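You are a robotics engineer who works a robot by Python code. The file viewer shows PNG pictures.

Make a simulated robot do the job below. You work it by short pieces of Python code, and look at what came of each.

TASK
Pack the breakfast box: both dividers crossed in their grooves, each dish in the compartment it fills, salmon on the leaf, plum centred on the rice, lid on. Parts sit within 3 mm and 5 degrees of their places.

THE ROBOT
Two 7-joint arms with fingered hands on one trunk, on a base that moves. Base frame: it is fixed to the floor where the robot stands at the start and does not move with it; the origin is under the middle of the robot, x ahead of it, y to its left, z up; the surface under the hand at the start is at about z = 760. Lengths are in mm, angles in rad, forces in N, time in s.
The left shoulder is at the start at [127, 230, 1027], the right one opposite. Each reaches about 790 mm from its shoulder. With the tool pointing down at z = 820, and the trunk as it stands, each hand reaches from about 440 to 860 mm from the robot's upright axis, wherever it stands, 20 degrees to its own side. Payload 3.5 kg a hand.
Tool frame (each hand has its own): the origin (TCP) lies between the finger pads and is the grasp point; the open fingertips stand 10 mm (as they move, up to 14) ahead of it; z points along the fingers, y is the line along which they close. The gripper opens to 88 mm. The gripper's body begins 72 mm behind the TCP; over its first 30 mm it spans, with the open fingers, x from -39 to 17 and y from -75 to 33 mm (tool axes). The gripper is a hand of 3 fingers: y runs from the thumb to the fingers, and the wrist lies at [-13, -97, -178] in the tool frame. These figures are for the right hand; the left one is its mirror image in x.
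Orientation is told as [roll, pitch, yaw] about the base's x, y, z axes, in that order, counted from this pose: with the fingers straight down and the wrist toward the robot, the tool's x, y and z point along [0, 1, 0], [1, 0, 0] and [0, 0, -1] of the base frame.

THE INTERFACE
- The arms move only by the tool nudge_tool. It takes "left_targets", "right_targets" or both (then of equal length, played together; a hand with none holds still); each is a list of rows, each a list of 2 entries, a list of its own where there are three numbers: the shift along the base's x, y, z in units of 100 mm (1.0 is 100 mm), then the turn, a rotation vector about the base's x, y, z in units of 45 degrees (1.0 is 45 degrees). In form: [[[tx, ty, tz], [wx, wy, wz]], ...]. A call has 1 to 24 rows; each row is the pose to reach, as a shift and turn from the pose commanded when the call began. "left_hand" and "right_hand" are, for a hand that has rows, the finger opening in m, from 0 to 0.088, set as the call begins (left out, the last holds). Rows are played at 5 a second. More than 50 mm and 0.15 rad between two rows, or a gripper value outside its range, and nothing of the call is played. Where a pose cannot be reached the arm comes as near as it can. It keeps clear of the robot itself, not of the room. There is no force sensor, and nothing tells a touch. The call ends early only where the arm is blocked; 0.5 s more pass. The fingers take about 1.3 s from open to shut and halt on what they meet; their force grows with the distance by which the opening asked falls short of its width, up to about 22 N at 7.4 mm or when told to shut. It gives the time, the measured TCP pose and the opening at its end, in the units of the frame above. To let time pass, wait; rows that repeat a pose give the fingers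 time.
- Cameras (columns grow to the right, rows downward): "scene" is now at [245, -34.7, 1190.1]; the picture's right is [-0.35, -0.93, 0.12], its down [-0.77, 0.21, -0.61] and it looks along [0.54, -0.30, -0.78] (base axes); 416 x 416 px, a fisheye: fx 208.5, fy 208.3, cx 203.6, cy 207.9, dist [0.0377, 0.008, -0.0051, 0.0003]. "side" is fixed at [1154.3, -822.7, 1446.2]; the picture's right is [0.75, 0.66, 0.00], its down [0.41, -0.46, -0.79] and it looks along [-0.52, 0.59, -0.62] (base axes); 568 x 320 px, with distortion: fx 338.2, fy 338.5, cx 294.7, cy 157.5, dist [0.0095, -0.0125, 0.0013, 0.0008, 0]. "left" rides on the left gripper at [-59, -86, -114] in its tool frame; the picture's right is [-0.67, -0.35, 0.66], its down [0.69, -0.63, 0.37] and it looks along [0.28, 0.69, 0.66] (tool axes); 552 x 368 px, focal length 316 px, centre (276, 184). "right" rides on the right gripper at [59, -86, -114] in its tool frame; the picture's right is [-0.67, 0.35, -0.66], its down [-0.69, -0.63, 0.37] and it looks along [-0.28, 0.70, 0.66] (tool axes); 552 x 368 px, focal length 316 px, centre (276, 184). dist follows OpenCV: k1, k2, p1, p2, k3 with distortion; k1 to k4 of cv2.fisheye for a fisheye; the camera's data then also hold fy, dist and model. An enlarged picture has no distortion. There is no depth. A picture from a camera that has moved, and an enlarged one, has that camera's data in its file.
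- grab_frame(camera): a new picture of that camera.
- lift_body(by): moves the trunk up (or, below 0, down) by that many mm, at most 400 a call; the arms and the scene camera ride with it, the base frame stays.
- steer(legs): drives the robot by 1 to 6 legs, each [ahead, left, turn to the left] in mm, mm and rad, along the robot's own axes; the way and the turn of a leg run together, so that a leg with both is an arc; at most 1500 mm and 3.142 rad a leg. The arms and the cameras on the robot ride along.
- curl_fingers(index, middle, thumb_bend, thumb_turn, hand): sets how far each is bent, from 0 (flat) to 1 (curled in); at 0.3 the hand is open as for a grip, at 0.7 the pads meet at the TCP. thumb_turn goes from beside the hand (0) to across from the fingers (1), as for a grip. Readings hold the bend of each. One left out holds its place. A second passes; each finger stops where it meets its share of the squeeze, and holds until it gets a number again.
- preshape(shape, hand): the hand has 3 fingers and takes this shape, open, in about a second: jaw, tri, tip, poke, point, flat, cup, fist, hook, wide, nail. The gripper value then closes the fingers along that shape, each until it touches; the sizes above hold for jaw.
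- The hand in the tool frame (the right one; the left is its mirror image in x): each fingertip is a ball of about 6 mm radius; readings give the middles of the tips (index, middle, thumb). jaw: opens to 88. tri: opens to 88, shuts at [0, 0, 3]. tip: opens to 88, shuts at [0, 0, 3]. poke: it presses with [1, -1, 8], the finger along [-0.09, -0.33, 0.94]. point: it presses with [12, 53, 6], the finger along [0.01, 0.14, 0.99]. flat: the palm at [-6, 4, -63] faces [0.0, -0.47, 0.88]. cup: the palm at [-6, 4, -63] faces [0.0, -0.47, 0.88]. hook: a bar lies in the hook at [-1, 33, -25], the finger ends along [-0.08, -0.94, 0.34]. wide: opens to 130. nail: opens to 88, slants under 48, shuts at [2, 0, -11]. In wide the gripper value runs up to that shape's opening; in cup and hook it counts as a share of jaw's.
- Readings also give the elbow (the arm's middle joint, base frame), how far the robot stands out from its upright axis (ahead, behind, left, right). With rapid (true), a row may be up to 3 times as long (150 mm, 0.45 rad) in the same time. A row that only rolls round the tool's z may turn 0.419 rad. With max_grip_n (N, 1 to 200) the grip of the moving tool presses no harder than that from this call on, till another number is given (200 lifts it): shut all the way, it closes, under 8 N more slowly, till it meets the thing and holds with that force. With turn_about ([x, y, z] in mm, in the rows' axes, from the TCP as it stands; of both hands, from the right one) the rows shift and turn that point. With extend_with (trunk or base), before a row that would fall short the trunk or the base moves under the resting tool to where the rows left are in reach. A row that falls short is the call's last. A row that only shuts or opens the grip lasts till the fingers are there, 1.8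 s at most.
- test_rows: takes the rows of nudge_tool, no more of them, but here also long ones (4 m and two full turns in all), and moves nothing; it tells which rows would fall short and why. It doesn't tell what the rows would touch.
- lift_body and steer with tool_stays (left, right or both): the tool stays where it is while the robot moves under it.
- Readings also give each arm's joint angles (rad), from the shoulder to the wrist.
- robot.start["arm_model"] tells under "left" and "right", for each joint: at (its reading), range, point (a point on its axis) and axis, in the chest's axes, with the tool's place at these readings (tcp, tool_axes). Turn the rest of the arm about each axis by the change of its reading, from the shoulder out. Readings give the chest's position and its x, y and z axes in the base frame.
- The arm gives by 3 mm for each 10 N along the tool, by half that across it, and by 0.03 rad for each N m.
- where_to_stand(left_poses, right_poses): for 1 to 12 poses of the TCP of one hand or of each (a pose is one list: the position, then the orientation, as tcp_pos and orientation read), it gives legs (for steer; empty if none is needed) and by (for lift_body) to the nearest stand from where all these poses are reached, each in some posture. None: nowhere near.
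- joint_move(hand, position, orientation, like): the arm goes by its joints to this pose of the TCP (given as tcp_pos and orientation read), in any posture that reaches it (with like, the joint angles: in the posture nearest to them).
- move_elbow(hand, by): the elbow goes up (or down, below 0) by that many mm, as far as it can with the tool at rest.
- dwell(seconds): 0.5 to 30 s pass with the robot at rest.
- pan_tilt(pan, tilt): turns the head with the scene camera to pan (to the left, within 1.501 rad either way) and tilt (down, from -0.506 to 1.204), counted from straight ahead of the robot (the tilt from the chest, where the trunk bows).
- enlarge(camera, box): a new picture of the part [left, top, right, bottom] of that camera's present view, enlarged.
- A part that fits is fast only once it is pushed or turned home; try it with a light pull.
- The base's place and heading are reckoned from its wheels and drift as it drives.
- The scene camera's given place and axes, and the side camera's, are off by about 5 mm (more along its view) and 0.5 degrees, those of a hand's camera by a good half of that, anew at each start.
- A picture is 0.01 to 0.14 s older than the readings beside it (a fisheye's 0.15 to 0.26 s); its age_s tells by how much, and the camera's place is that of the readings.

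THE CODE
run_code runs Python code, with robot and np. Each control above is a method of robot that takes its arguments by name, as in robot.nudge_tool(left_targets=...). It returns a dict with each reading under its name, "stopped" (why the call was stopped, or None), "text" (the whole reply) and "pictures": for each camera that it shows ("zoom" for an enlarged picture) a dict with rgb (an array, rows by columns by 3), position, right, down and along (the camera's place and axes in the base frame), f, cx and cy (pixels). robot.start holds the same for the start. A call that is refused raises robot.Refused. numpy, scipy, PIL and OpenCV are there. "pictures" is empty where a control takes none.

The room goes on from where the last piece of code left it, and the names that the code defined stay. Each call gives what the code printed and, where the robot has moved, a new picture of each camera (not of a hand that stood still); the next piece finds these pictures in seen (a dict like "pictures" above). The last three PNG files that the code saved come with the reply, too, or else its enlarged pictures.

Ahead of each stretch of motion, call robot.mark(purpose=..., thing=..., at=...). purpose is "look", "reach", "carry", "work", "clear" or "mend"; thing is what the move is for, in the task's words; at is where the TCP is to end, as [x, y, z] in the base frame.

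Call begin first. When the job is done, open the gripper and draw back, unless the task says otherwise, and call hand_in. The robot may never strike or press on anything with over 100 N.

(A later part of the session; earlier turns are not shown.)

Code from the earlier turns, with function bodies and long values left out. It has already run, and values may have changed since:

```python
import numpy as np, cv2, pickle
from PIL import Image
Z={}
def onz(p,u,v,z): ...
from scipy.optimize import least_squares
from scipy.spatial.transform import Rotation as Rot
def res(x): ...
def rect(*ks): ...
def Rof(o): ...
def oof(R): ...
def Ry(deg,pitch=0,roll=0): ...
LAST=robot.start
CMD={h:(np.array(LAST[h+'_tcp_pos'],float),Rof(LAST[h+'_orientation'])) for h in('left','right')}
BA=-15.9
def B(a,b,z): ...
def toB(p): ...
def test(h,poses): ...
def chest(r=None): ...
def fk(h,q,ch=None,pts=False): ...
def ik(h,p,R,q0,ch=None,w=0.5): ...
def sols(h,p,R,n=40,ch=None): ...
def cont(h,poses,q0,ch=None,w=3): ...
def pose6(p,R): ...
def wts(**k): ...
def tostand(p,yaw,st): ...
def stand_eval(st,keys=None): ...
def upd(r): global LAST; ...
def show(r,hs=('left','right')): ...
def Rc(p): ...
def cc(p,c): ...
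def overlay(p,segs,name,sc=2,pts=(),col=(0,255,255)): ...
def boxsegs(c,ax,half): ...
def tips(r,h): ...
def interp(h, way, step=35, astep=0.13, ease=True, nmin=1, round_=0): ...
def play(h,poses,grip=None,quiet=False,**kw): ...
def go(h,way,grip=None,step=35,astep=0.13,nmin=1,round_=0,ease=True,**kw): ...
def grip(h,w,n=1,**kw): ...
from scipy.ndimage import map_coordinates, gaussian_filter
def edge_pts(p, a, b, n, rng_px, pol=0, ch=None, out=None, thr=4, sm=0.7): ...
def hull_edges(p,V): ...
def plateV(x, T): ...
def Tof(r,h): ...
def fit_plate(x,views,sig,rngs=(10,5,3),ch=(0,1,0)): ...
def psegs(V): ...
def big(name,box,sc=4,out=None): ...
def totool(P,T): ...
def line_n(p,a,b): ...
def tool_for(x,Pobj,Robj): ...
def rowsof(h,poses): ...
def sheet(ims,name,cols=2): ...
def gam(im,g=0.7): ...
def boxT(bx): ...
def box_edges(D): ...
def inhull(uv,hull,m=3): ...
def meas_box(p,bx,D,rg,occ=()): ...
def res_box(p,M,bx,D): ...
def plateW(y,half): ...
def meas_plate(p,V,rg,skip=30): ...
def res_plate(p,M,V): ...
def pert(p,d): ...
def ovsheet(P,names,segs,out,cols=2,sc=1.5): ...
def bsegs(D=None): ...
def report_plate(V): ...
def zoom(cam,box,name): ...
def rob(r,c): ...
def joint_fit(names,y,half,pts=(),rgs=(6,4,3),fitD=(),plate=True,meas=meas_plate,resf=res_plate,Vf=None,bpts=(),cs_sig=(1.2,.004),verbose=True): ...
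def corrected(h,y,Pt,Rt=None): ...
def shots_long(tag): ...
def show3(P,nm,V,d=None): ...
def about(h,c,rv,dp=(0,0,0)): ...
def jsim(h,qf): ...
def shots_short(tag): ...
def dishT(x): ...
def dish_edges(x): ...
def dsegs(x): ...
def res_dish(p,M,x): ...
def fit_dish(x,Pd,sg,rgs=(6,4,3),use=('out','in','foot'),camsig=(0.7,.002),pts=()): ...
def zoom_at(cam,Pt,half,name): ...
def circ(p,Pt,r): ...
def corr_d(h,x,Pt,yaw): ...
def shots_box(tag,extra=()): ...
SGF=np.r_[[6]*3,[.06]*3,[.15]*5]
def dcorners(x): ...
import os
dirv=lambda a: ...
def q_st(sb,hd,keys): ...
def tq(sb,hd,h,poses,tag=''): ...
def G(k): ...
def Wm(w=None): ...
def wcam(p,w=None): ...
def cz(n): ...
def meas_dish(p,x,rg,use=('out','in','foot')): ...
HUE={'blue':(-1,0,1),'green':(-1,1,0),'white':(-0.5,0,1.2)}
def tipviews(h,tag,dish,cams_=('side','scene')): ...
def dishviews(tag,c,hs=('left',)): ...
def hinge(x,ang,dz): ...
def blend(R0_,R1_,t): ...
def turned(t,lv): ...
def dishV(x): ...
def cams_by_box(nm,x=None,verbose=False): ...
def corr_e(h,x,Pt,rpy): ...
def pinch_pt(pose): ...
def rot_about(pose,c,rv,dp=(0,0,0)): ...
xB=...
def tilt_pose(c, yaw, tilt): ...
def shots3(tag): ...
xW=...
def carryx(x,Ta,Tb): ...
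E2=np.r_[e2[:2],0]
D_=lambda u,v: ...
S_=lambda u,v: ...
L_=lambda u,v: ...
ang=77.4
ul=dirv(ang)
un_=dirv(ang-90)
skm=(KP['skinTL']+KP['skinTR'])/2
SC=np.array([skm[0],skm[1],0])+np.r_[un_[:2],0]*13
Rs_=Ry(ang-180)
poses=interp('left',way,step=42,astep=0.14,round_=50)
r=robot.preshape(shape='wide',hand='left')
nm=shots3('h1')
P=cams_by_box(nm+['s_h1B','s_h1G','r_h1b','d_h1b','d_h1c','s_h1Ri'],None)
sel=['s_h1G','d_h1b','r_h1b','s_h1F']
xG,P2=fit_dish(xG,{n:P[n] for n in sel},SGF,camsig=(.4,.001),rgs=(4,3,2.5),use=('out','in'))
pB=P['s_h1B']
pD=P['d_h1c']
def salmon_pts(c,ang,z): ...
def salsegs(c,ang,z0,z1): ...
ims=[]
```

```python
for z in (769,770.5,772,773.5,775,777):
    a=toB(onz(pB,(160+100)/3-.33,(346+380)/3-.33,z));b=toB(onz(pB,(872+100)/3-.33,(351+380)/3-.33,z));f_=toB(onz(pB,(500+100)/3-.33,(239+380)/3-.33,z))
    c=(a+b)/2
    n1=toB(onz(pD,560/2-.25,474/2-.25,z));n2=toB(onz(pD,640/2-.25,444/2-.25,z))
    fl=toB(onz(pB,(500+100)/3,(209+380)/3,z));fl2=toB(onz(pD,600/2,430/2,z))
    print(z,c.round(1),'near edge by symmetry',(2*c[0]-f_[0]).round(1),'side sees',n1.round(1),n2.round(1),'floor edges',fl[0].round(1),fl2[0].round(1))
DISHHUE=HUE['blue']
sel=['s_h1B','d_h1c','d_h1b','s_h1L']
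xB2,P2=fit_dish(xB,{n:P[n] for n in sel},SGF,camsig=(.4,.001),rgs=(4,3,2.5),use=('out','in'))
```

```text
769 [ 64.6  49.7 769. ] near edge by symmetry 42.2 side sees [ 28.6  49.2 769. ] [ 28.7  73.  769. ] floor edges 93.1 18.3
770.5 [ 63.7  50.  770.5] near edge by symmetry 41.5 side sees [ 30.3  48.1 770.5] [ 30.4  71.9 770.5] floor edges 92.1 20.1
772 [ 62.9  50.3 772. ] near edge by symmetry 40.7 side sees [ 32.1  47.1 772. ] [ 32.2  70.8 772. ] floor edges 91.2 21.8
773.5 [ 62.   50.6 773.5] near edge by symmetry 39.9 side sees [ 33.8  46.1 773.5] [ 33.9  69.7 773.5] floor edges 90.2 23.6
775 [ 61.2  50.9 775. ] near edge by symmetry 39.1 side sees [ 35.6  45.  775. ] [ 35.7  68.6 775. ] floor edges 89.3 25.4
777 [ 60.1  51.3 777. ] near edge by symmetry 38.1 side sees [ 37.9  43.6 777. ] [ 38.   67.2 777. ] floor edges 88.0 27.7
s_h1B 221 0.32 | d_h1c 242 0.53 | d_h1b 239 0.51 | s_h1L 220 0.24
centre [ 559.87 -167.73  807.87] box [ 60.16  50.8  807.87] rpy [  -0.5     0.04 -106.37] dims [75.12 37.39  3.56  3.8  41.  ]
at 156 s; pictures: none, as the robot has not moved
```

```python
LEAF=B(60.1,51.2,777.1)
NU=np.r_[un_[:2],0];UL=np.r_[ul[:2],0]
G=np.array([skm[0],skm[1],778.8])+NU*11-UL*1.0
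poses=interp('left',[(G,Rs_)],step=14)
r=play('left',poses+[poses[-1]],0.114)
zoom_at('side',np.array([SC[0],SC[1],785]),28,'d_sal2');zoom_at('scene',np.array([SC[0],SC[1],785]),28,'s_sal2');zoom('left',[150,60,480,368],'l_sal2')
ims=[]
for n in ['d_sal2','s_sal2','l_sal2']:
    p=cz(n);overlay(p,sum([circ(p,t,6) for t in tips(LAST,'left')],[]),'tmp',sc=1);ims.append(np.array(Image.open('tmp.png')))
os.remove('tmp.png');sheet(ims,'o3')
for t in tips(LAST,'left'):
    d=t-np.array([skm[0],skm[1],0]);print((d@UL).round(1),(d@NU).round(1),t[2].round(1))
```

```text
t 157.7 stopped None
left [729.9, 152.3, 779.6] [-0.17, 0.06, -102.33] open 113.8 q [0.91, 1.46, -0.61, 1.71, 2.44, -1.36, -0.68] tips [[-5.6, 60.8, -5.1], [9.0, 62.6, -4.2], [-0.3, -63.4, -6.1]]
chest [194.5, 32.1, 1010.0] base [131.7, 58.8, -0.395]
-58.1 5.6 784.7
-59.8 20.2 783.7
66.1 10.3 785.8
at 158 s; pictures: scene, left, side, o3.png
```

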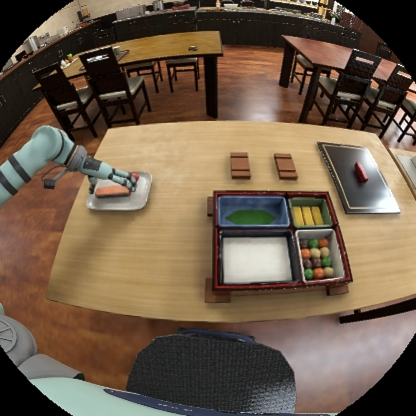

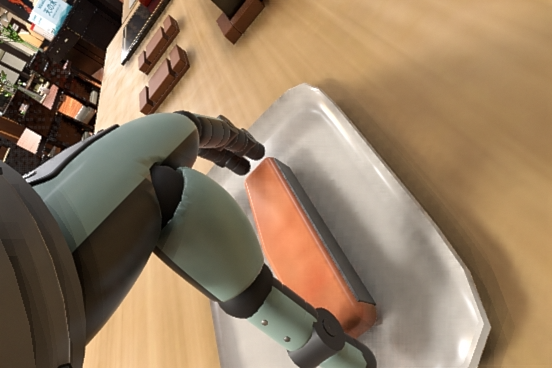

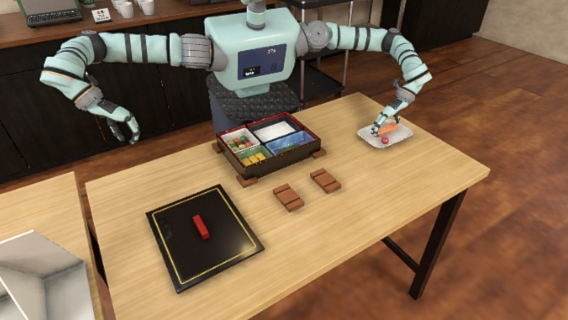

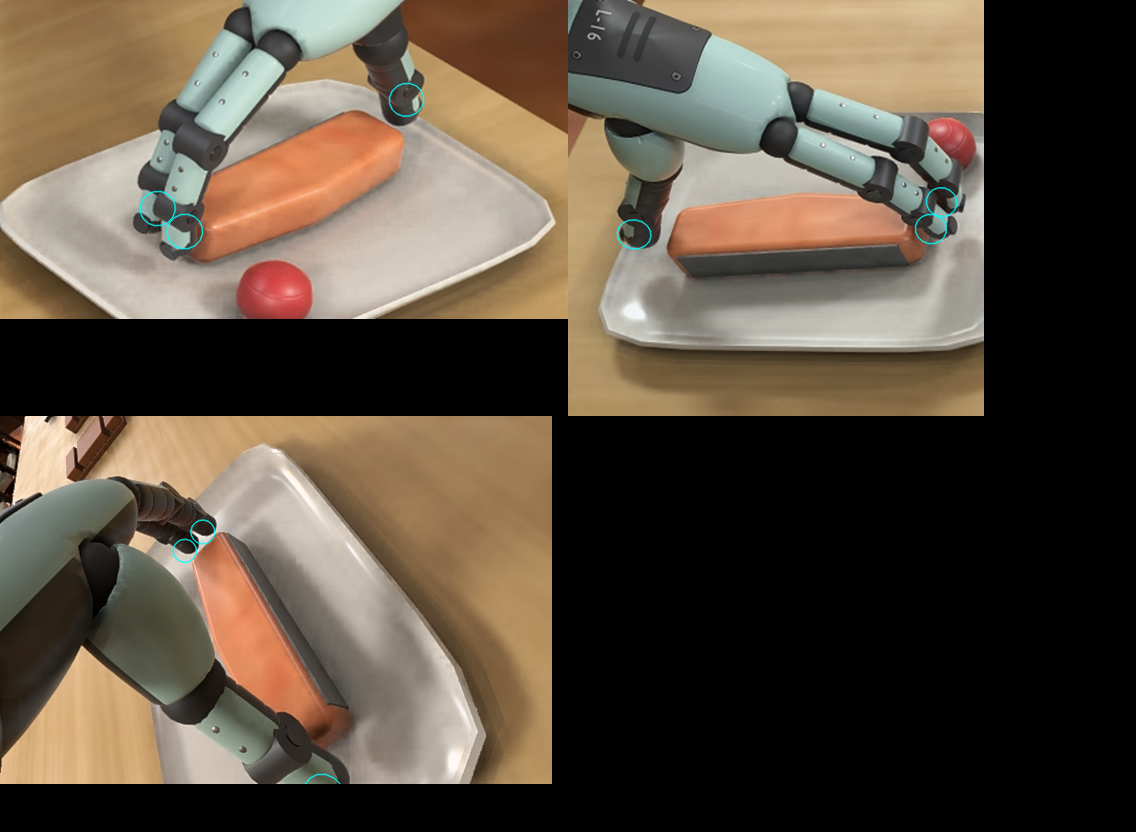

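```python
w=(G-UL*2+[0,0,-1.5],Rs_)
r=play('left',[w],0.0,max_grip_n=6)
r=play('left',[w]) if abs(r['left_opening']-98)>8 and 0 else r
print([k for k in r if k.startswith('left')])
zoom_at('side',np.array([SC[0],SC[1],785]),28,'d_sal3');zoom_at('scene',np.array([SC[0],SC[1],785]),28,'s_sal3');zoom('left',[150,60,480,368],'l_sal3')
sheet([Z[n]['rgb'] for n in ['d_sal3','s_sal3','l_sal3']],'o3')
for t in tips(LAST,'left'):
    d=t-np.array([skm[0],skm[1],0]);print((d@UL).round(1),(d@NU).round(1),t[2].round(1))
```

```text
t 158.4 stopped None
left [728.3, 148.7, 778.2] [-0.11, 0.06, -102.39] open 106.2 q [0.91, 1.45, -0.61, 1.72, 2.43, -1.36, -0.67] tips [[-5.0, 56.9, -1.8], [9.2, 56.2, 0.7], [-0.1, -60.9, -4.8]]
chest [194.3, 32.0, 1010.1] base [131.7, 58.8, -0.395]
['left_tcp_pos', 'left_orientation', 'left_opening', 'left_shape', 'left_bend', 'left_fingertips', 'left_joint angles', 'left_elbow', "left joints allow a turn about the tool's z of"]
-58.1 5.3 780.0
-57.3 19.5 777.4
59.8 9.8 783.1
at 158 s; pictures: scene, left, side, o3.png
```

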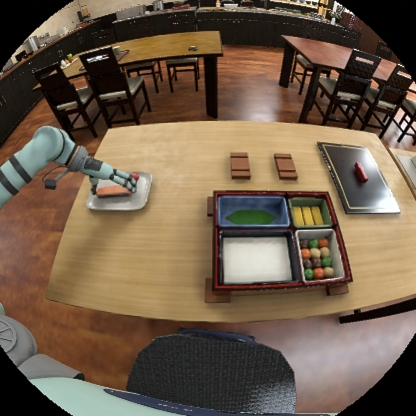

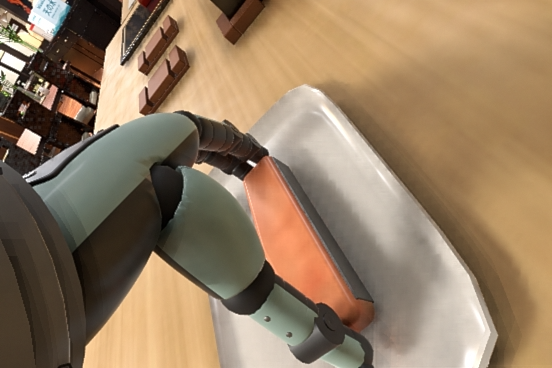

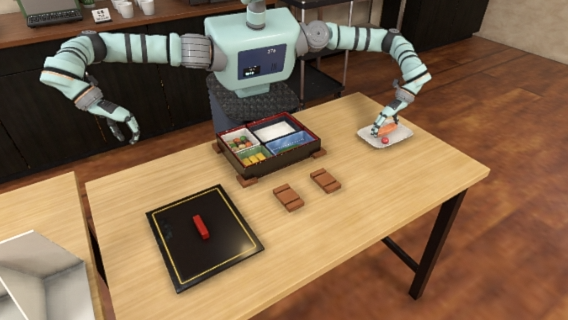

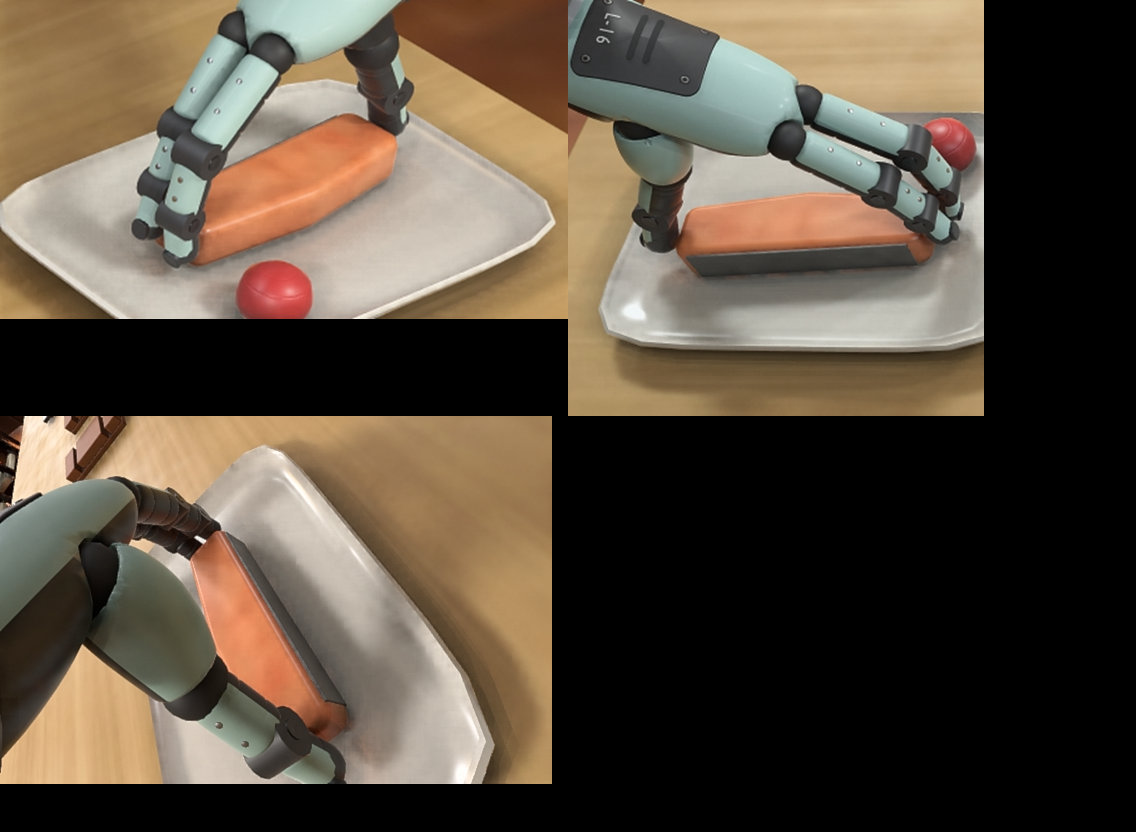

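```python
r=robot.grab_frame(camera='side');print([k for k in r]);print(r['text'][:900])
tp=tips(LAST,'left')
zoom_at('side',tp[:2].mean(0),9,'d_a');zoom_at('side',tp[2],9,'d_b');zoom_at('scene',tp[:2].mean(0),9,'s_a');zoom_at('scene',tp[2],9,'s_b')
sheet([gam(Z[n]['rgb'],.75) for n in ['d_a','d_b','s_a','s_b']],'o1')
```

```text
['stopped', 'text', 'taken', 'pictures']
taken
at 158 s; pictures: o1.png
```

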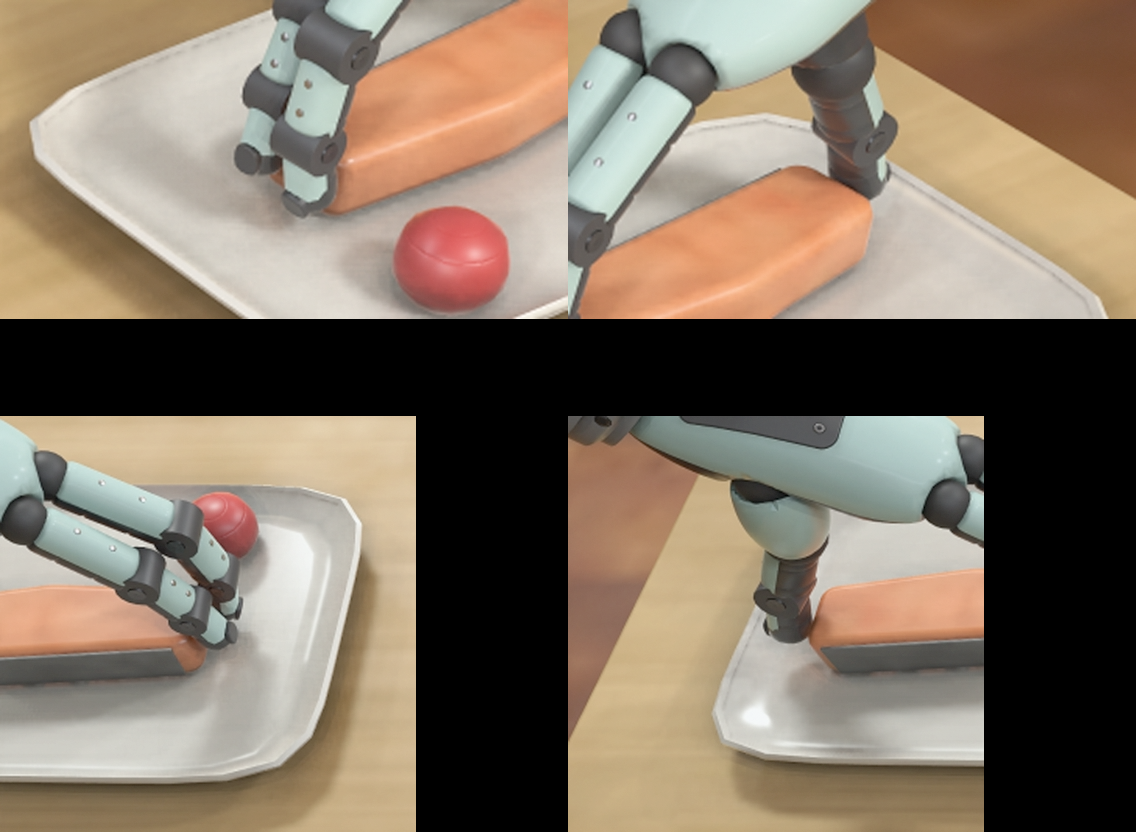

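```python
robot.mark(purpose='carry',thing='salmon',at=(LEAF+[0,0,10]).tolist())
p,R=CMD['left']
r=play('left',[(p+[0,0,z],R) for z in (3,8,15,22,25)])
def salviews(tag,c):
    zoom_at('side',c,28,'d_'+tag);zoom_at('scene',c,28,'s_'+tag);zoom('left',[150,60,480,368],'l_'+tag);return ['d_'+tag,'s_'+tag,'l_'+tag]
nms=salviews('sal4',np.array([SC[0],SC[1],800]))
sheet([Z[n]['rgb'] for n in nms],'o3')
```

```text
t 159.8 stopped None
left [728.9, 149.4, 803.5] [-0.11, 0.06, -102.39] open 96.1 q [0.95, 1.48, -0.6, 1.72, 2.48, -1.41, -0.63] tips [[-5.5, 53.3, -0.1], [8.4, 53.8, 2.1], [0.3, -53.0, -1.0]]
chest [194.5, 32.0, 1010.0] base [131.7, 58.8, -0.395]
at 160 s; pictures: scene, left, side, o3.png
```

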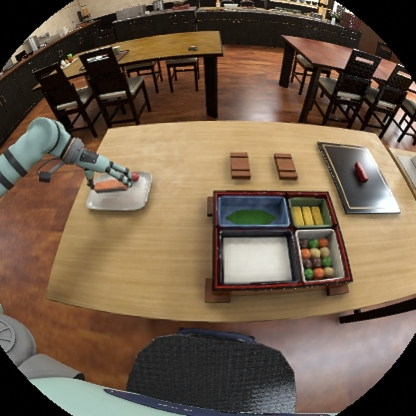

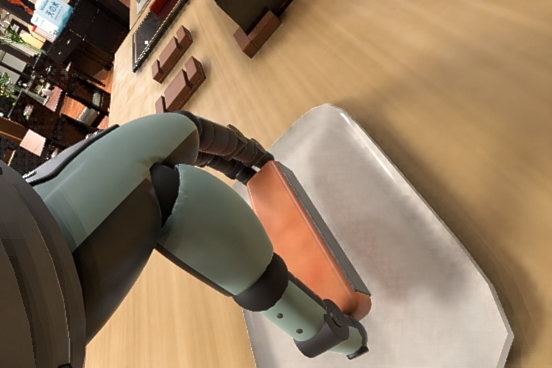

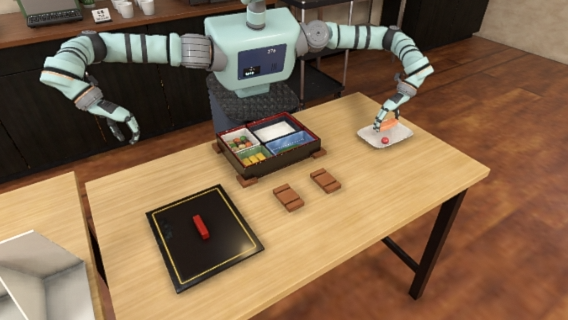

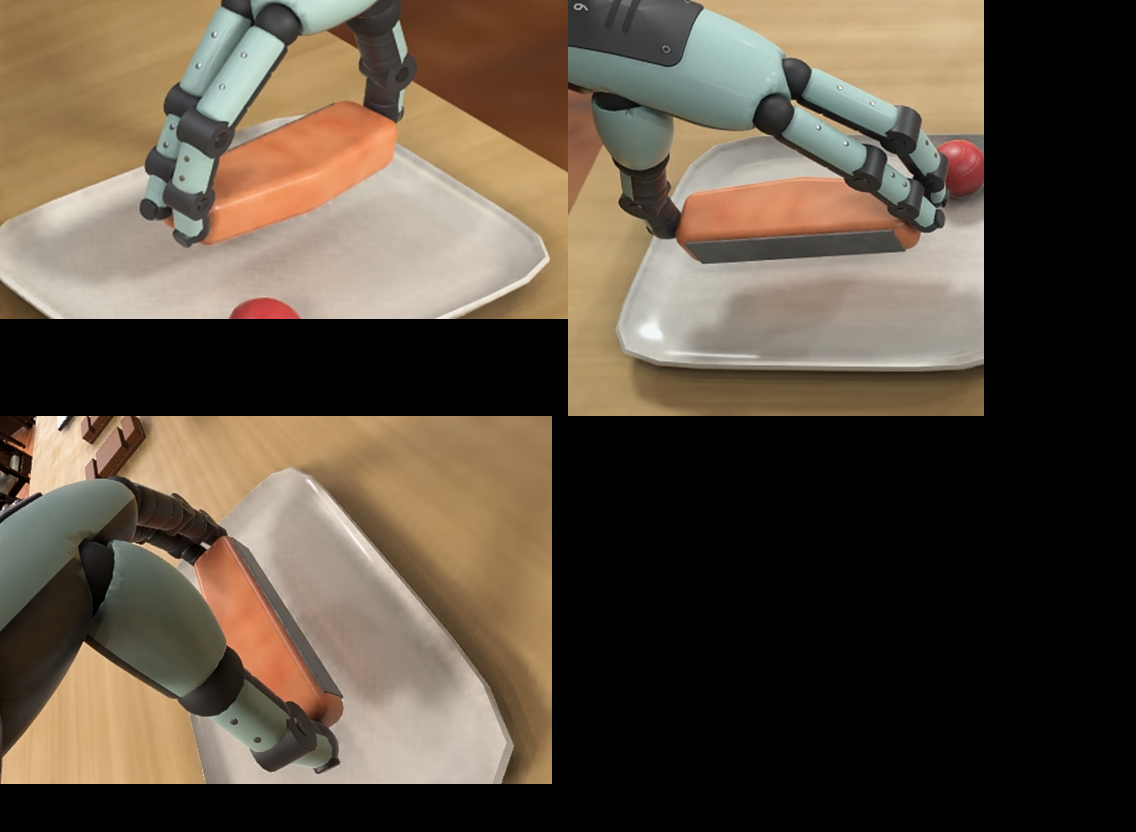

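```python
from scipy.spatial import ConvexHull
from scipy.ndimage import map_coordinates
_d=np.array([[np.cos(a)*np.cos(e),np.sin(a)*np.cos(e),np.sin(e)] for e in np.linspace(-np.pi/2,np.pi/2,9) for a in np.linspace(0,2*np.pi,16,endpoint=False)])
def salV(s):
    L,w1,w2,hh,r=s[6:11]
    V=np.array([[a,-b,z] for z in(-hh+r,hh-r) for a,b in[(-L+r,-12+r),(L-r,-12+r),(L-r,w1-r),(0,w2-r),(-L+r,w1-r)]])
    return s[:3]+V@Rot.from_rotvec(s[3:6]).as_matrix().T
def skinV(s):
    return s[:3]+np.array([[s[11],13,s[12]],[-s[11],13,s[12]],[-s[11],13,-s[12]],[s[11],13,-s[12]]])@Rot.from_rotvec(s[3:6]).as_matrix().T
def projN(p,X):
    d=np.atleast_2d(X)-np.array(p['position']);zz=d@np.array(p['along'])
    return np.c_[p['cx']+p['f']*(d@np.array(p['right']))/zz,p['cy']+p['f']*(d@np.array(p['down']))/zz],zz
def support(p,s,N):
    uv,zz=projN(p,salV(s));return (uv@N.T+(s[10]*p['f']/zz)[:,None]).max(0)
def sal_hull(p,s):
    X=(salV(s)[:,None]+_d[None]*s[10]).reshape(-1,3);uv,_=projN(p,X);return uv[ConvexHull(uv).vertices]
def meas_sal(p,s,rg):
    im=gaussian_filter(p['rgb'].astype(float),(.7,.7,0));F=(im[...,0]-im[...,1]);Fn=F/(im.sum(2)+15)
    H=sal_hull(p,s);out=[];sk,_=projN(p,skinV(s));ts=np.arange(-rg-3,rg+3.01,.5)
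    for a,b in zip(H,np.roll(H,-1,0)):
        l=np.linalg.norm(b-a)
        if l<1e-6: continue
        t=(b-a)/l;n=np.array([t[1],-t[0]])
        for k in np.arange(min(l/2,2.5),l,5):
            q=a+t*k
            if (sk@n).max()>q@n-.3: continue
            Q=q+ts[:,None]*n
            if Q.min()<1 or Q[:,0].max()>im.shape[1]-2 or Q[:,1].max()>im.shape[0]-2: continue
            f=map_coordinates(F,[Q[:,1],Q[:,0]],order=1);fn=map_coordinates(Fn,[Q[:,1],Q[:,0]],order=1)
            g=-(f[2:]-f[:-2]);i=6+np.argmax(g[5:-5])
            if i+5>=len(fn): continue
            if not(.13<fn[i-5]<.36 and fn[i+5]<.07 and g[i-1]>6): continue
            out.append((Q[i],n))
    return out
def fit_sal(s,Pd,sg,pts=(),rgs=(8,4,2.5),camsig=(.4,.001)):
    names=list(Pd);x0=np.r_[s,np.zeros(6*len(names))];z=x0.copy();sg=np.r_[sg,np.tile([camsig[0]]*3+[camsig[1]]*3,len(names))]
    un=lambda z:{n:cc(Pd[n],z[13+6*i:19+6*i]) for i,n in enumerate(names)}
    for rg in ([None] if pts else [])+list(rgs):
        P=un(z);M={n:(meas_sal(P[n],z[:13],rg) if rg else []) for n in names}
        def res(P,z,n):
            if not M[n]: return np.zeros(0)
            Q=np.array([m[0] for m in M[n]]);N=np.array([m[1] for m in M[n]]);return (Q*N).sum(1)-support(P[n],z[:13],N)
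        def f(z):
            P=un(z);r=[rob(res(P,z,n),1)*.4 for n in names]
            for n,k,u,v in pts: r.append(rob(projN(P[n],skinV(z)[k])[0][0]-[u,v],2)*1.0)
            return np.r_[np.concatenate(r),(z-x0)/sg]
        z=least_squares(f,z,x_scale=sg,max_nfev=30).x
    P=un(z);print(' | '.join('%s %d %.2f'%(n,len(M[n]),np.median(np.abs(res(P,z,n))) if M[n] else 0) for n in names))
    print('centre',z[:3].round(1),'box',toB(z[:3]).round(1),'rpy',Rot.from_rotvec(z[3:6]).as_euler('xyz',degrees=True).round(1),'dims',z[6:13].round(1));return z[:13],P
def sal_sheet(P,s,name='o1',sc=1):
    ims=[]
    for n,p in P.items():
        im=Image.fromarray(p['rgb']).resize((int(p['rgb'].shape[1]*sc),int(p['rgb'].shape[0]*sc)),Image.LANCZOS);dr=ImageDraw.Draw(im)
        for H,c in((sal_hull(p,s),(0,255,255)),(projN(p,skinV(s))[0],(255,255,0))):
            H=(H+.5)*sc-.5;dr.line([tuple(q) for q in np.r_[H,H[:1]]],fill=c)
        ims.append(np.array(im))
    sheet(ims,name)
from PIL import ImageDraw
s0=np.r_[SC[0],SC[1],776.1,0,0,np.radians(ang),49,11.5,16.5,8.5,2.5,46,7]
Pd={n:cz(n) for n in ['d_sal','s_blue','l_plate','s_sal1','l_h1']}
pts=[('d_sal',1,292/2-.25,277/2-.25),('s_blue',1,280-.4,321.2-.4),('s_blue',0,130.7-.4,322.2-.4),('s_blue',2,287-.4,335.2-.4),('s_blue',3,141-.4,336.7-.4),('l_plate',1,287.2-.4,198-.4),('l_plate',2,303.7-.4,206.2-.4)]
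sR,P2=fit_sal(s0,Pd,np.r_[5,5,5,.003,.003,.05,2,2,2,2,1,2,2],pts,camsig=(1,.002))
sal_sheet(P2,sR)
```

```text
d_sal 122 0.44 | s_blue 21 0.41 | l_plate 30 0.60 | s_sal1 29 0.28 | l_h1 39 0.32
centre [729.9 149.5 777.2] box [136.8 402.4 777.2] rpy [-0.  0. 77.] dims [51.7 11.7 17.3  8.8  3.5 46.   6.7]
at 160 s; pictures: o1.png
```

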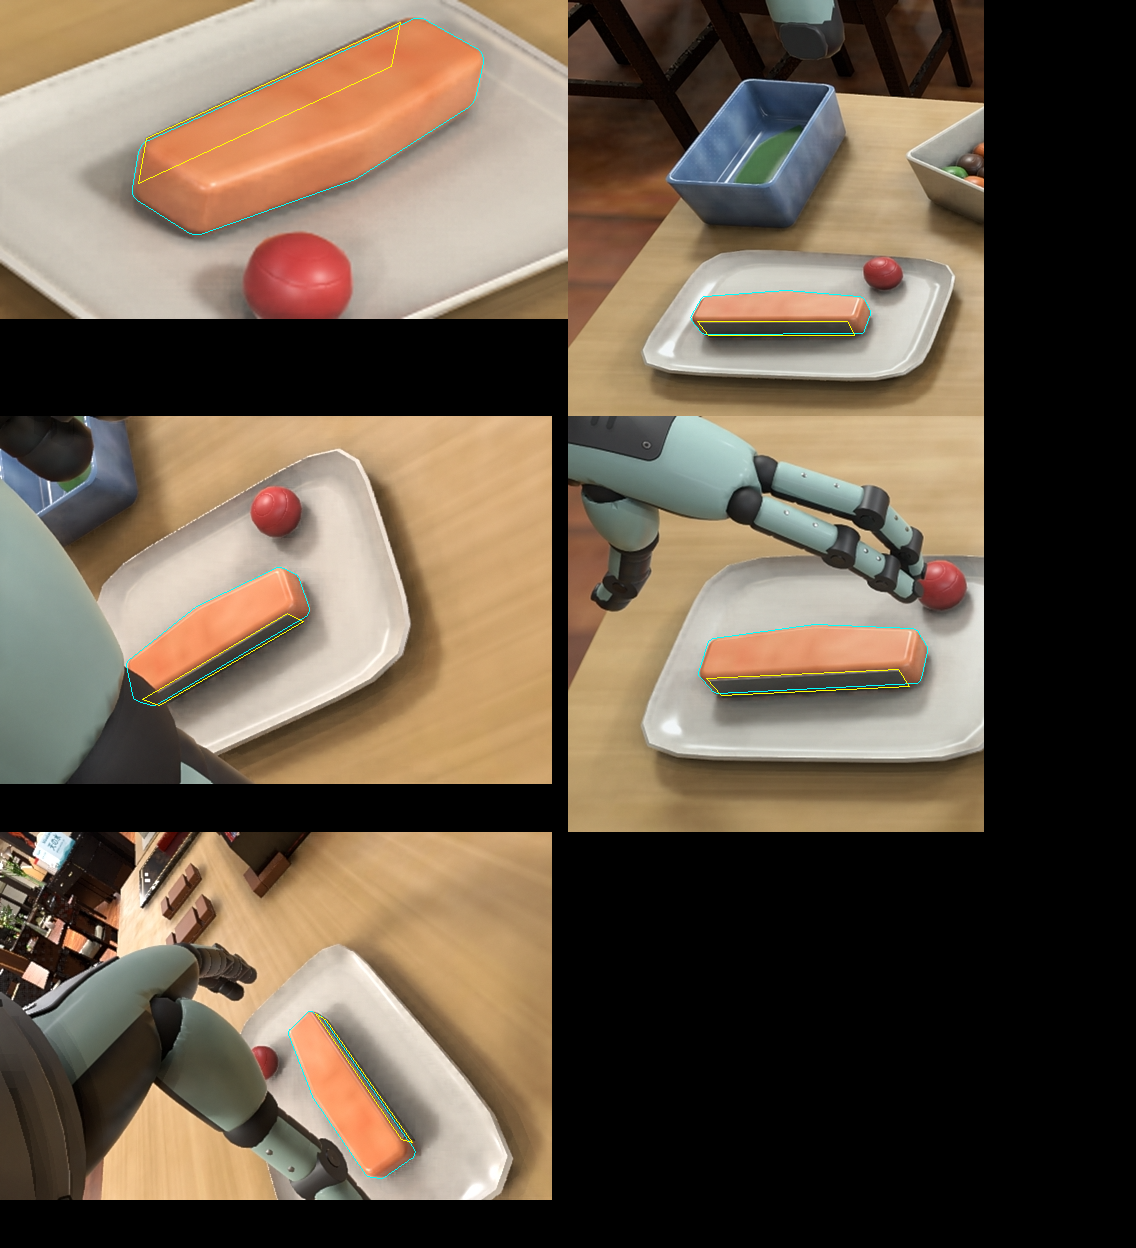

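```python
SGS=np.r_[5,5,5,.08,.08,.08,[.1]*7]
s1=sR.copy();s1[2]+=25
Pd={n:cz(n) for n in nms}
pts=[('s_sal4',0,118,244),('s_sal4',1,323,231),('s_sal4',2,337,250),('s_sal4',3,134,263)]
s4,P2=fit_sal(s1,Pd,SGS,pts,camsig=(.7,.0015))
sal_sheet(P2,s4)
o,Rn=dishT(s4)
print([(Rn.T@(t-o)).round(1) for t in tips(LAST,'left')])
```

```text
d_sal4 17 1.47 | s_sal4 34 1.77 | l_sal4 11 1.79
centre [733.2 148.2 795.7] box [140.3 402.1 795.7] rpy [-3.5  5.9 73.1] dims [51.7 11.7 17.3  8.8  3.5 46.   6.7]
[array([-54.2,   5.6,   2.7]), array([-53.4,  -8.1,  -0.3]), array([51.6,  7.4, 14.7])]
at 160 s; pictures: o1.png
```

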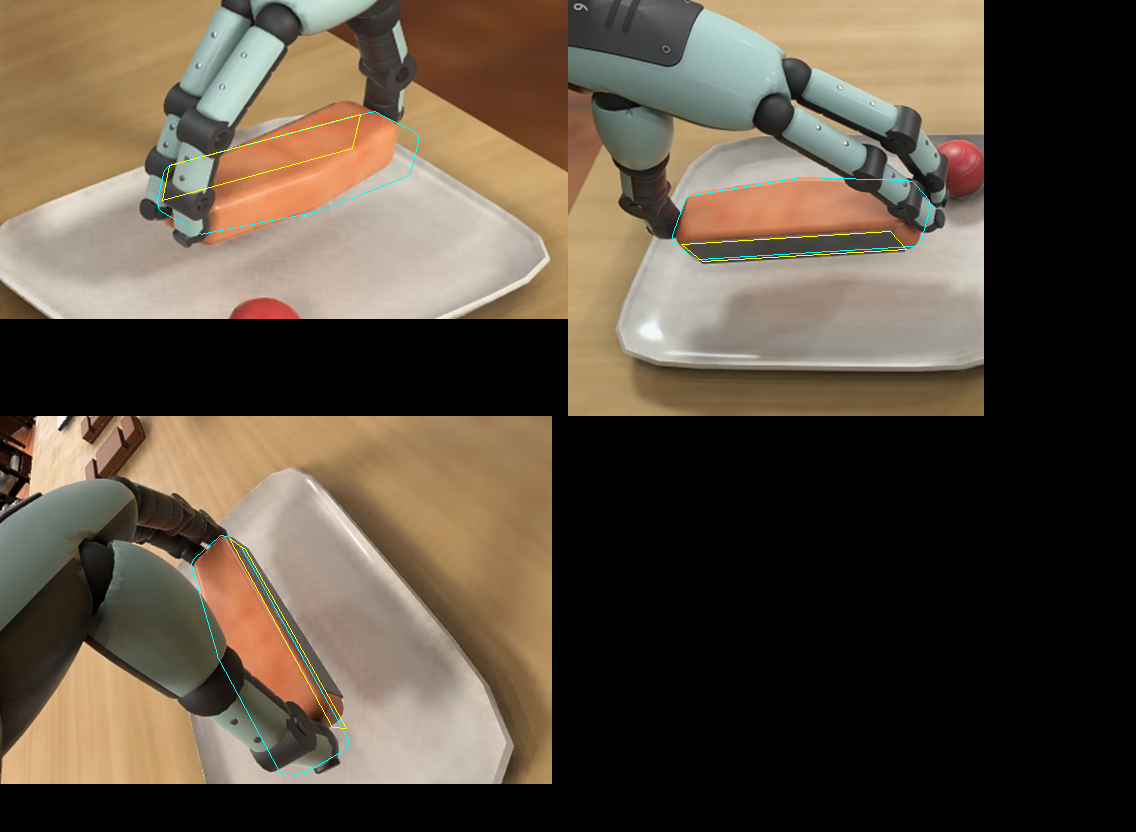

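```python
s1=sR.copy();s1[2]+=23;s1[1]-=3
s4,P2=fit_sal(s1,Pd,SGS,(),rgs=(12,8,4,2.5),camsig=(1,.002))
sal_sheet(P2,s4)
o,Rn=dishT(s4)
print([(Rn.T@(t-o)).round(1) for t in tips(LAST,'left')])
```

```text
d_sal4 52 0.35 | s_sal4 19 0.20 | l_sal4 11 0.26
centre [730.4 148.6 798.2] box [137.5 401.8 798.2] rpy [ 1.2  1.5 77. ] dims [51.7 11.6 17.3  8.8  3.6 46.   6.7]
[array([-53.1,   6.6,   3.9]), array([-53.4,  -7.3,   1.9]), array([53.2,  2.1,  7.7])]
at 160 s; pictures: o1.png
```

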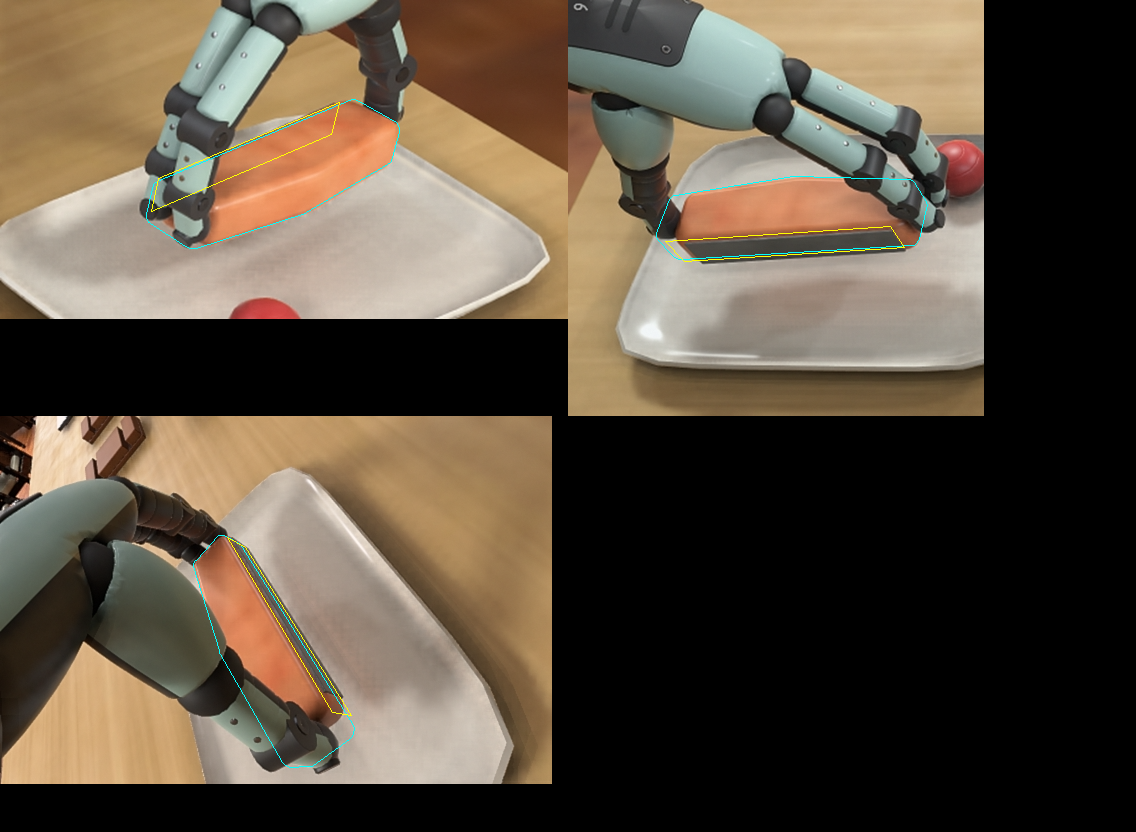

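```python
s1=s4.copy();s1[6]=48;s1[11]=43
s4,P2=fit_sal(s1,Pd,np.r_[5,5,5,.08,.08,.08,4,1,1,1,.3,4,1],pts,rgs=(8,4,2.5),camsig=(1,.002))
sal_sheet(P2,s4)
o,Rn=dishT(s4)
print([(Rn.T@(t-o)).round(1) for t in tips(LAST,'left')])
```

```text
d_sal4 60 0.42 | s_sal4 34 0.67 | l_sal4 2 0.25
centre [731.2 146.1 798.6] box [139.  399.6 798.6] rpy [-3.8  1.  77.2] dims [47.9 12.1 17.8  9.   3.6 42.2  6.6]
[array([-50.7,   7.9,   4.6]), array([-51.1,  -5.9,   1.5]), array([55.6,  2.6,  7.1])]
at 160 s; pictures: o1.png
```

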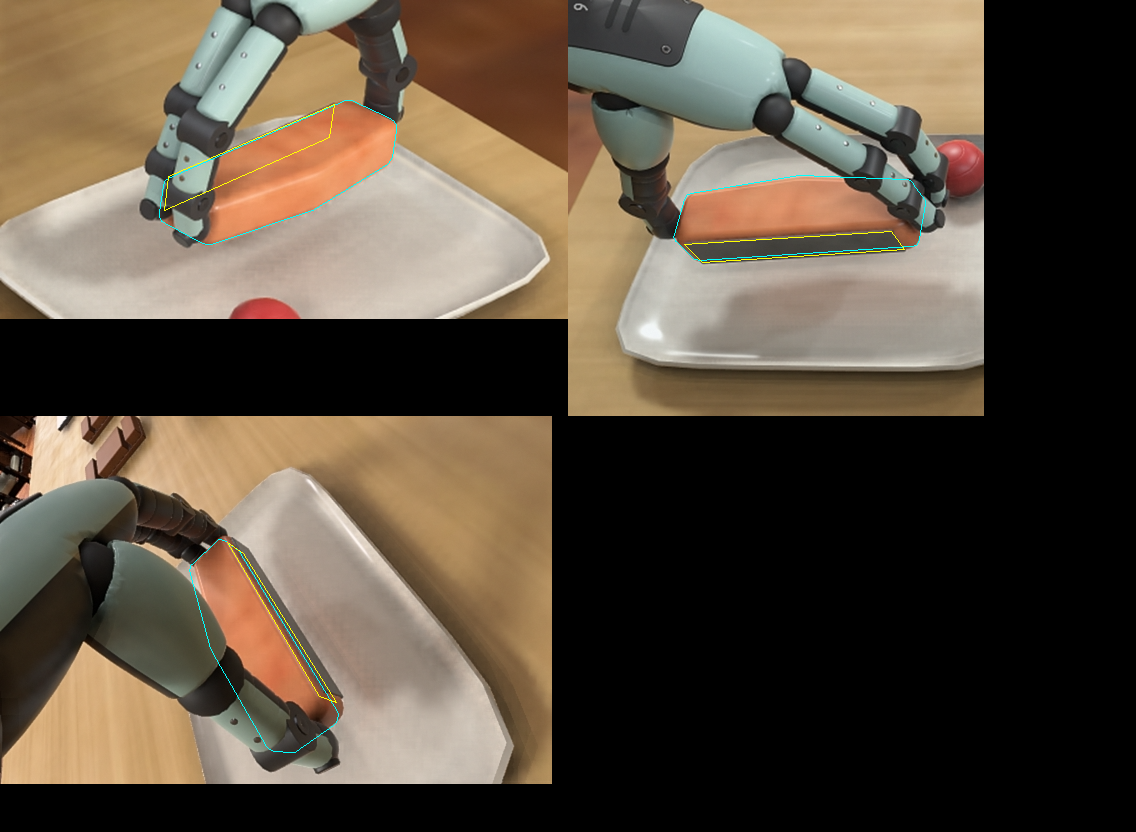

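```python
def corr_s(s,Pt,yaw,roll=0):
    o,Rn=dishT(s);o=o+Rn@[0,-1.4,0];Dl=Rot.from_euler('xyz',[roll,0,yaw],degrees=True).as_matrix()@Rn.T;p,R=CMD['left'];return Pt+Dl@(p-o),Dl@R
tg=corr_s(s4,B(60.1,51.2,803),BA+90-.3,-2)
p,R=CMD['left'];print(tg[0],np.degrees(oof(tg[1])))
way=[(p+[-12,-25,45],R),(tg[0]+E2*60+[0,0,58],blend(R,tg[1],.8)),(tg[0]+[0,0,50],tg[1]),tg]
poses=interp('left',way,step=26,astep=.1,round_=30)
print(len(poses));r=test('left',poses)
print([toB(q[0]).round(0).tolist() for q in poses])
```

```text
[ 556.22 -166.31  806.73] [  -1.8     0.99 -106.07]
18
every row is in reach
left fingertips at the last pose, as now bent (base frame): [[537.0, -214.0, 807.0], [551.0, -217.0, 805.0], [571.0, -113.0, 810.0]]
[[135.0, 392.0, 814.0], [132.0, 378.0, 834.0], [127.0, 357.0, 846.0], [121.0, 334.0, 850.0], [114.0, 310.0, 851.0], [107.0, 286.0, 853.0], [100.0, 262.0, 855.0], [93.0, 238.0, 856.0], [86.0, 214.0, 858.0], [79.0, 191.0, 859.0], [72.0, 167.0, 861.0], [65.0, 143.0, 863.0], [60.0, 119.0, 863.0], [57.0, 94.0, 862.0], [56.0, 70.0, 858.0], [56.0, 53.0, 840.0], [56.0, 51.0, 815.0], [56.0, 51.0, 807.0]]
at 160 s; pictures: scene, side
```

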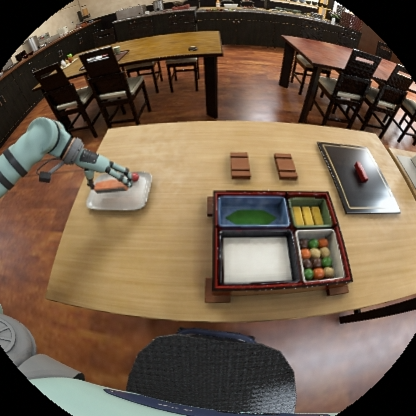

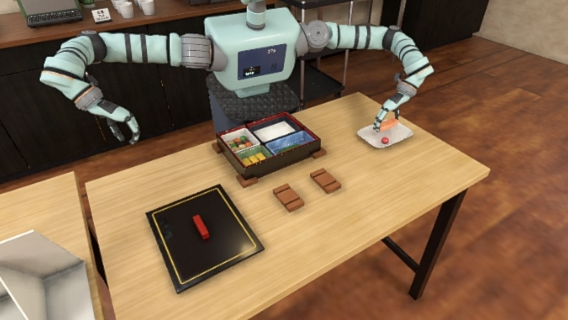

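```python
poses2=poses[:-3]+[(tg[0]+E2*4+[0,0,41],tg[1]),(tg[0]+[0,0,26],tg[1]),(tg[0]+[0,0,12],tg[1]),(tg[0]+[0,0,3],tg[1]),tg,tg]
T_before=Tof(LAST,'left')
r=play('left',poses2,max_grip_n=4)
s5=carryx(s4,T_before,Tof(LAST,'left'));print(toB(s5[:3]))
nm=shots3('i1');nms=salviews('sal5',s5[:3])
P=cams_by_box(nm+nms,None)
sal_sheet({n:P[n] for n in nms},s5,'o1')
```

```text
t 164.9 stopped None
left [558.2, -163.6, 808.0] [-1.95, 1.2, -106.11] open 92.8 q [1.52, 0.72, -1.03, 1.85, 1.82, -1.32, 0.31] tips [[-5.1, 51.2, 1.6], [8.9, 49.3, 3.7], [-0.9, -50.7, -0.2]]
chest [194.0, 31.0, 1010.9] base [131.7, 58.8, -0.395]
[ 60.24  51.69 802.95]
at 165 s; pictures: scene, left, side, o1.png
```

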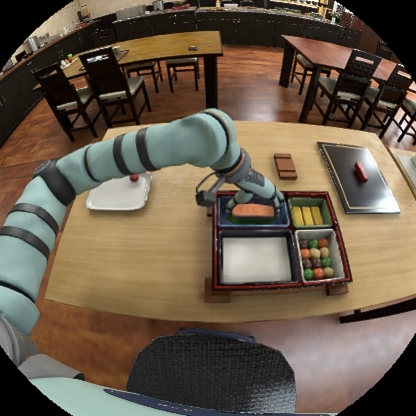

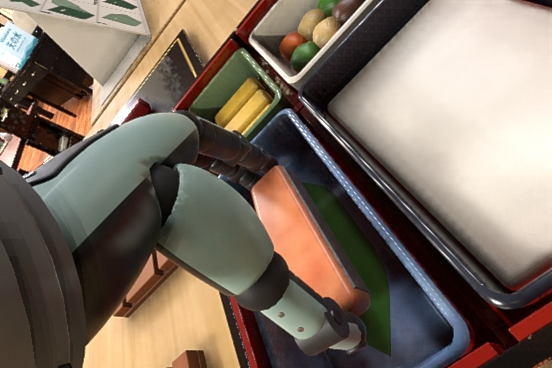

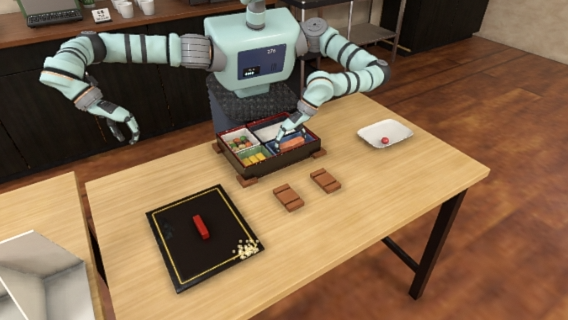

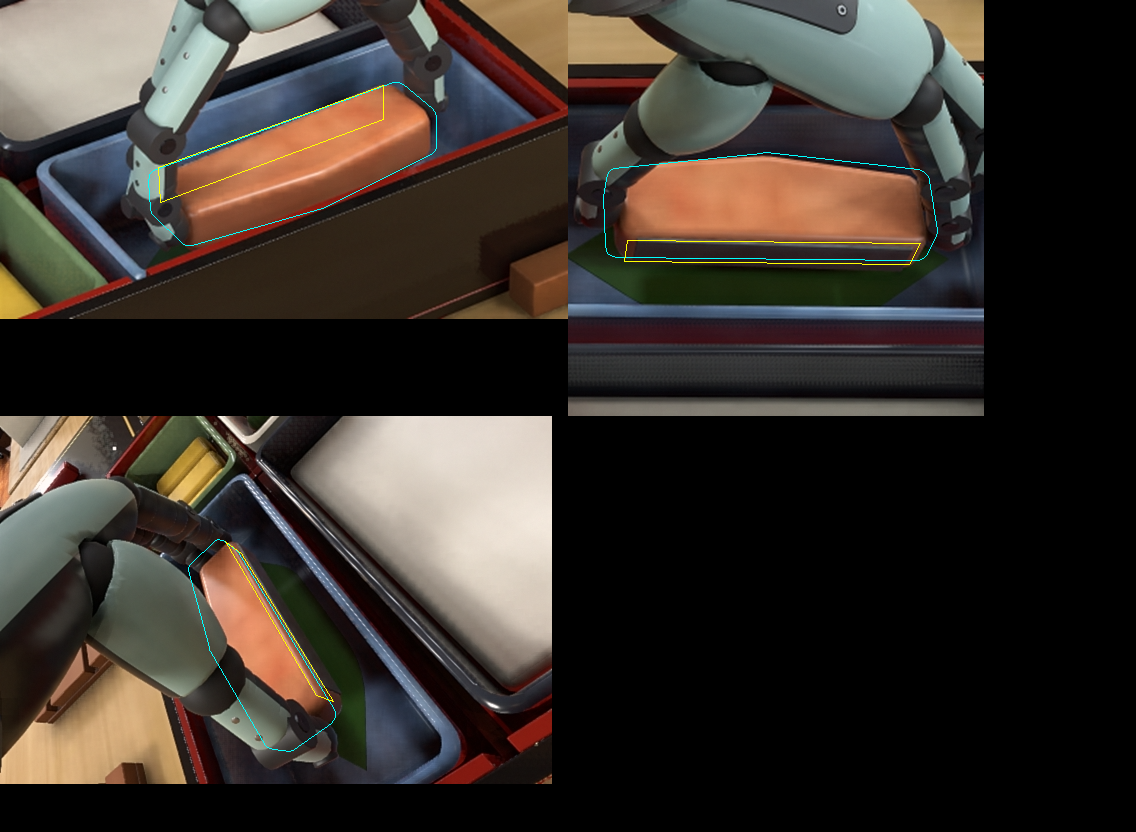

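```python
s1=s5.copy();s1[6]=44.5;s1[11]=39.5
Pd={n:P[n] for n in nms}
s5,P2=fit_sal(s1,Pd,np.r_[5,5,5,.08,.08,.08,4,1,1,1,.3,4,1],(),rgs=(8,4,2.5),camsig=(.5,.001))
sal_sheet(P2,s5)
o,Rn=dishT(s5)
print([(Rn.T@(t-o)).round(1) for t in tips(LAST,'left')])
Image.fromarray(gam(Z['s_sal5']['rgb'],.6)).resize((1040,1040),Image.LANCZOS).crop((0,250,1040,850)).save('o2.png')
```

```text
d_sal5 20 0.29 | s_sal5 45 0.39 | l_sal5 6 1.96
centre [ 560.3 -167.2  801.4] box [ 60.4  51.4 801.4] rpy [-0.2 -3.1 73.4] dims [45.3 12.3 17.8  8.7  3.6 39.5  6.6]
[array([-48. ,   7.7,   6.6]), array([-46.1,  -6.2,   4. ]), array([53.9,  4.3,  5. ])]
at 165 s; pictures: o1.png, o2.png
```

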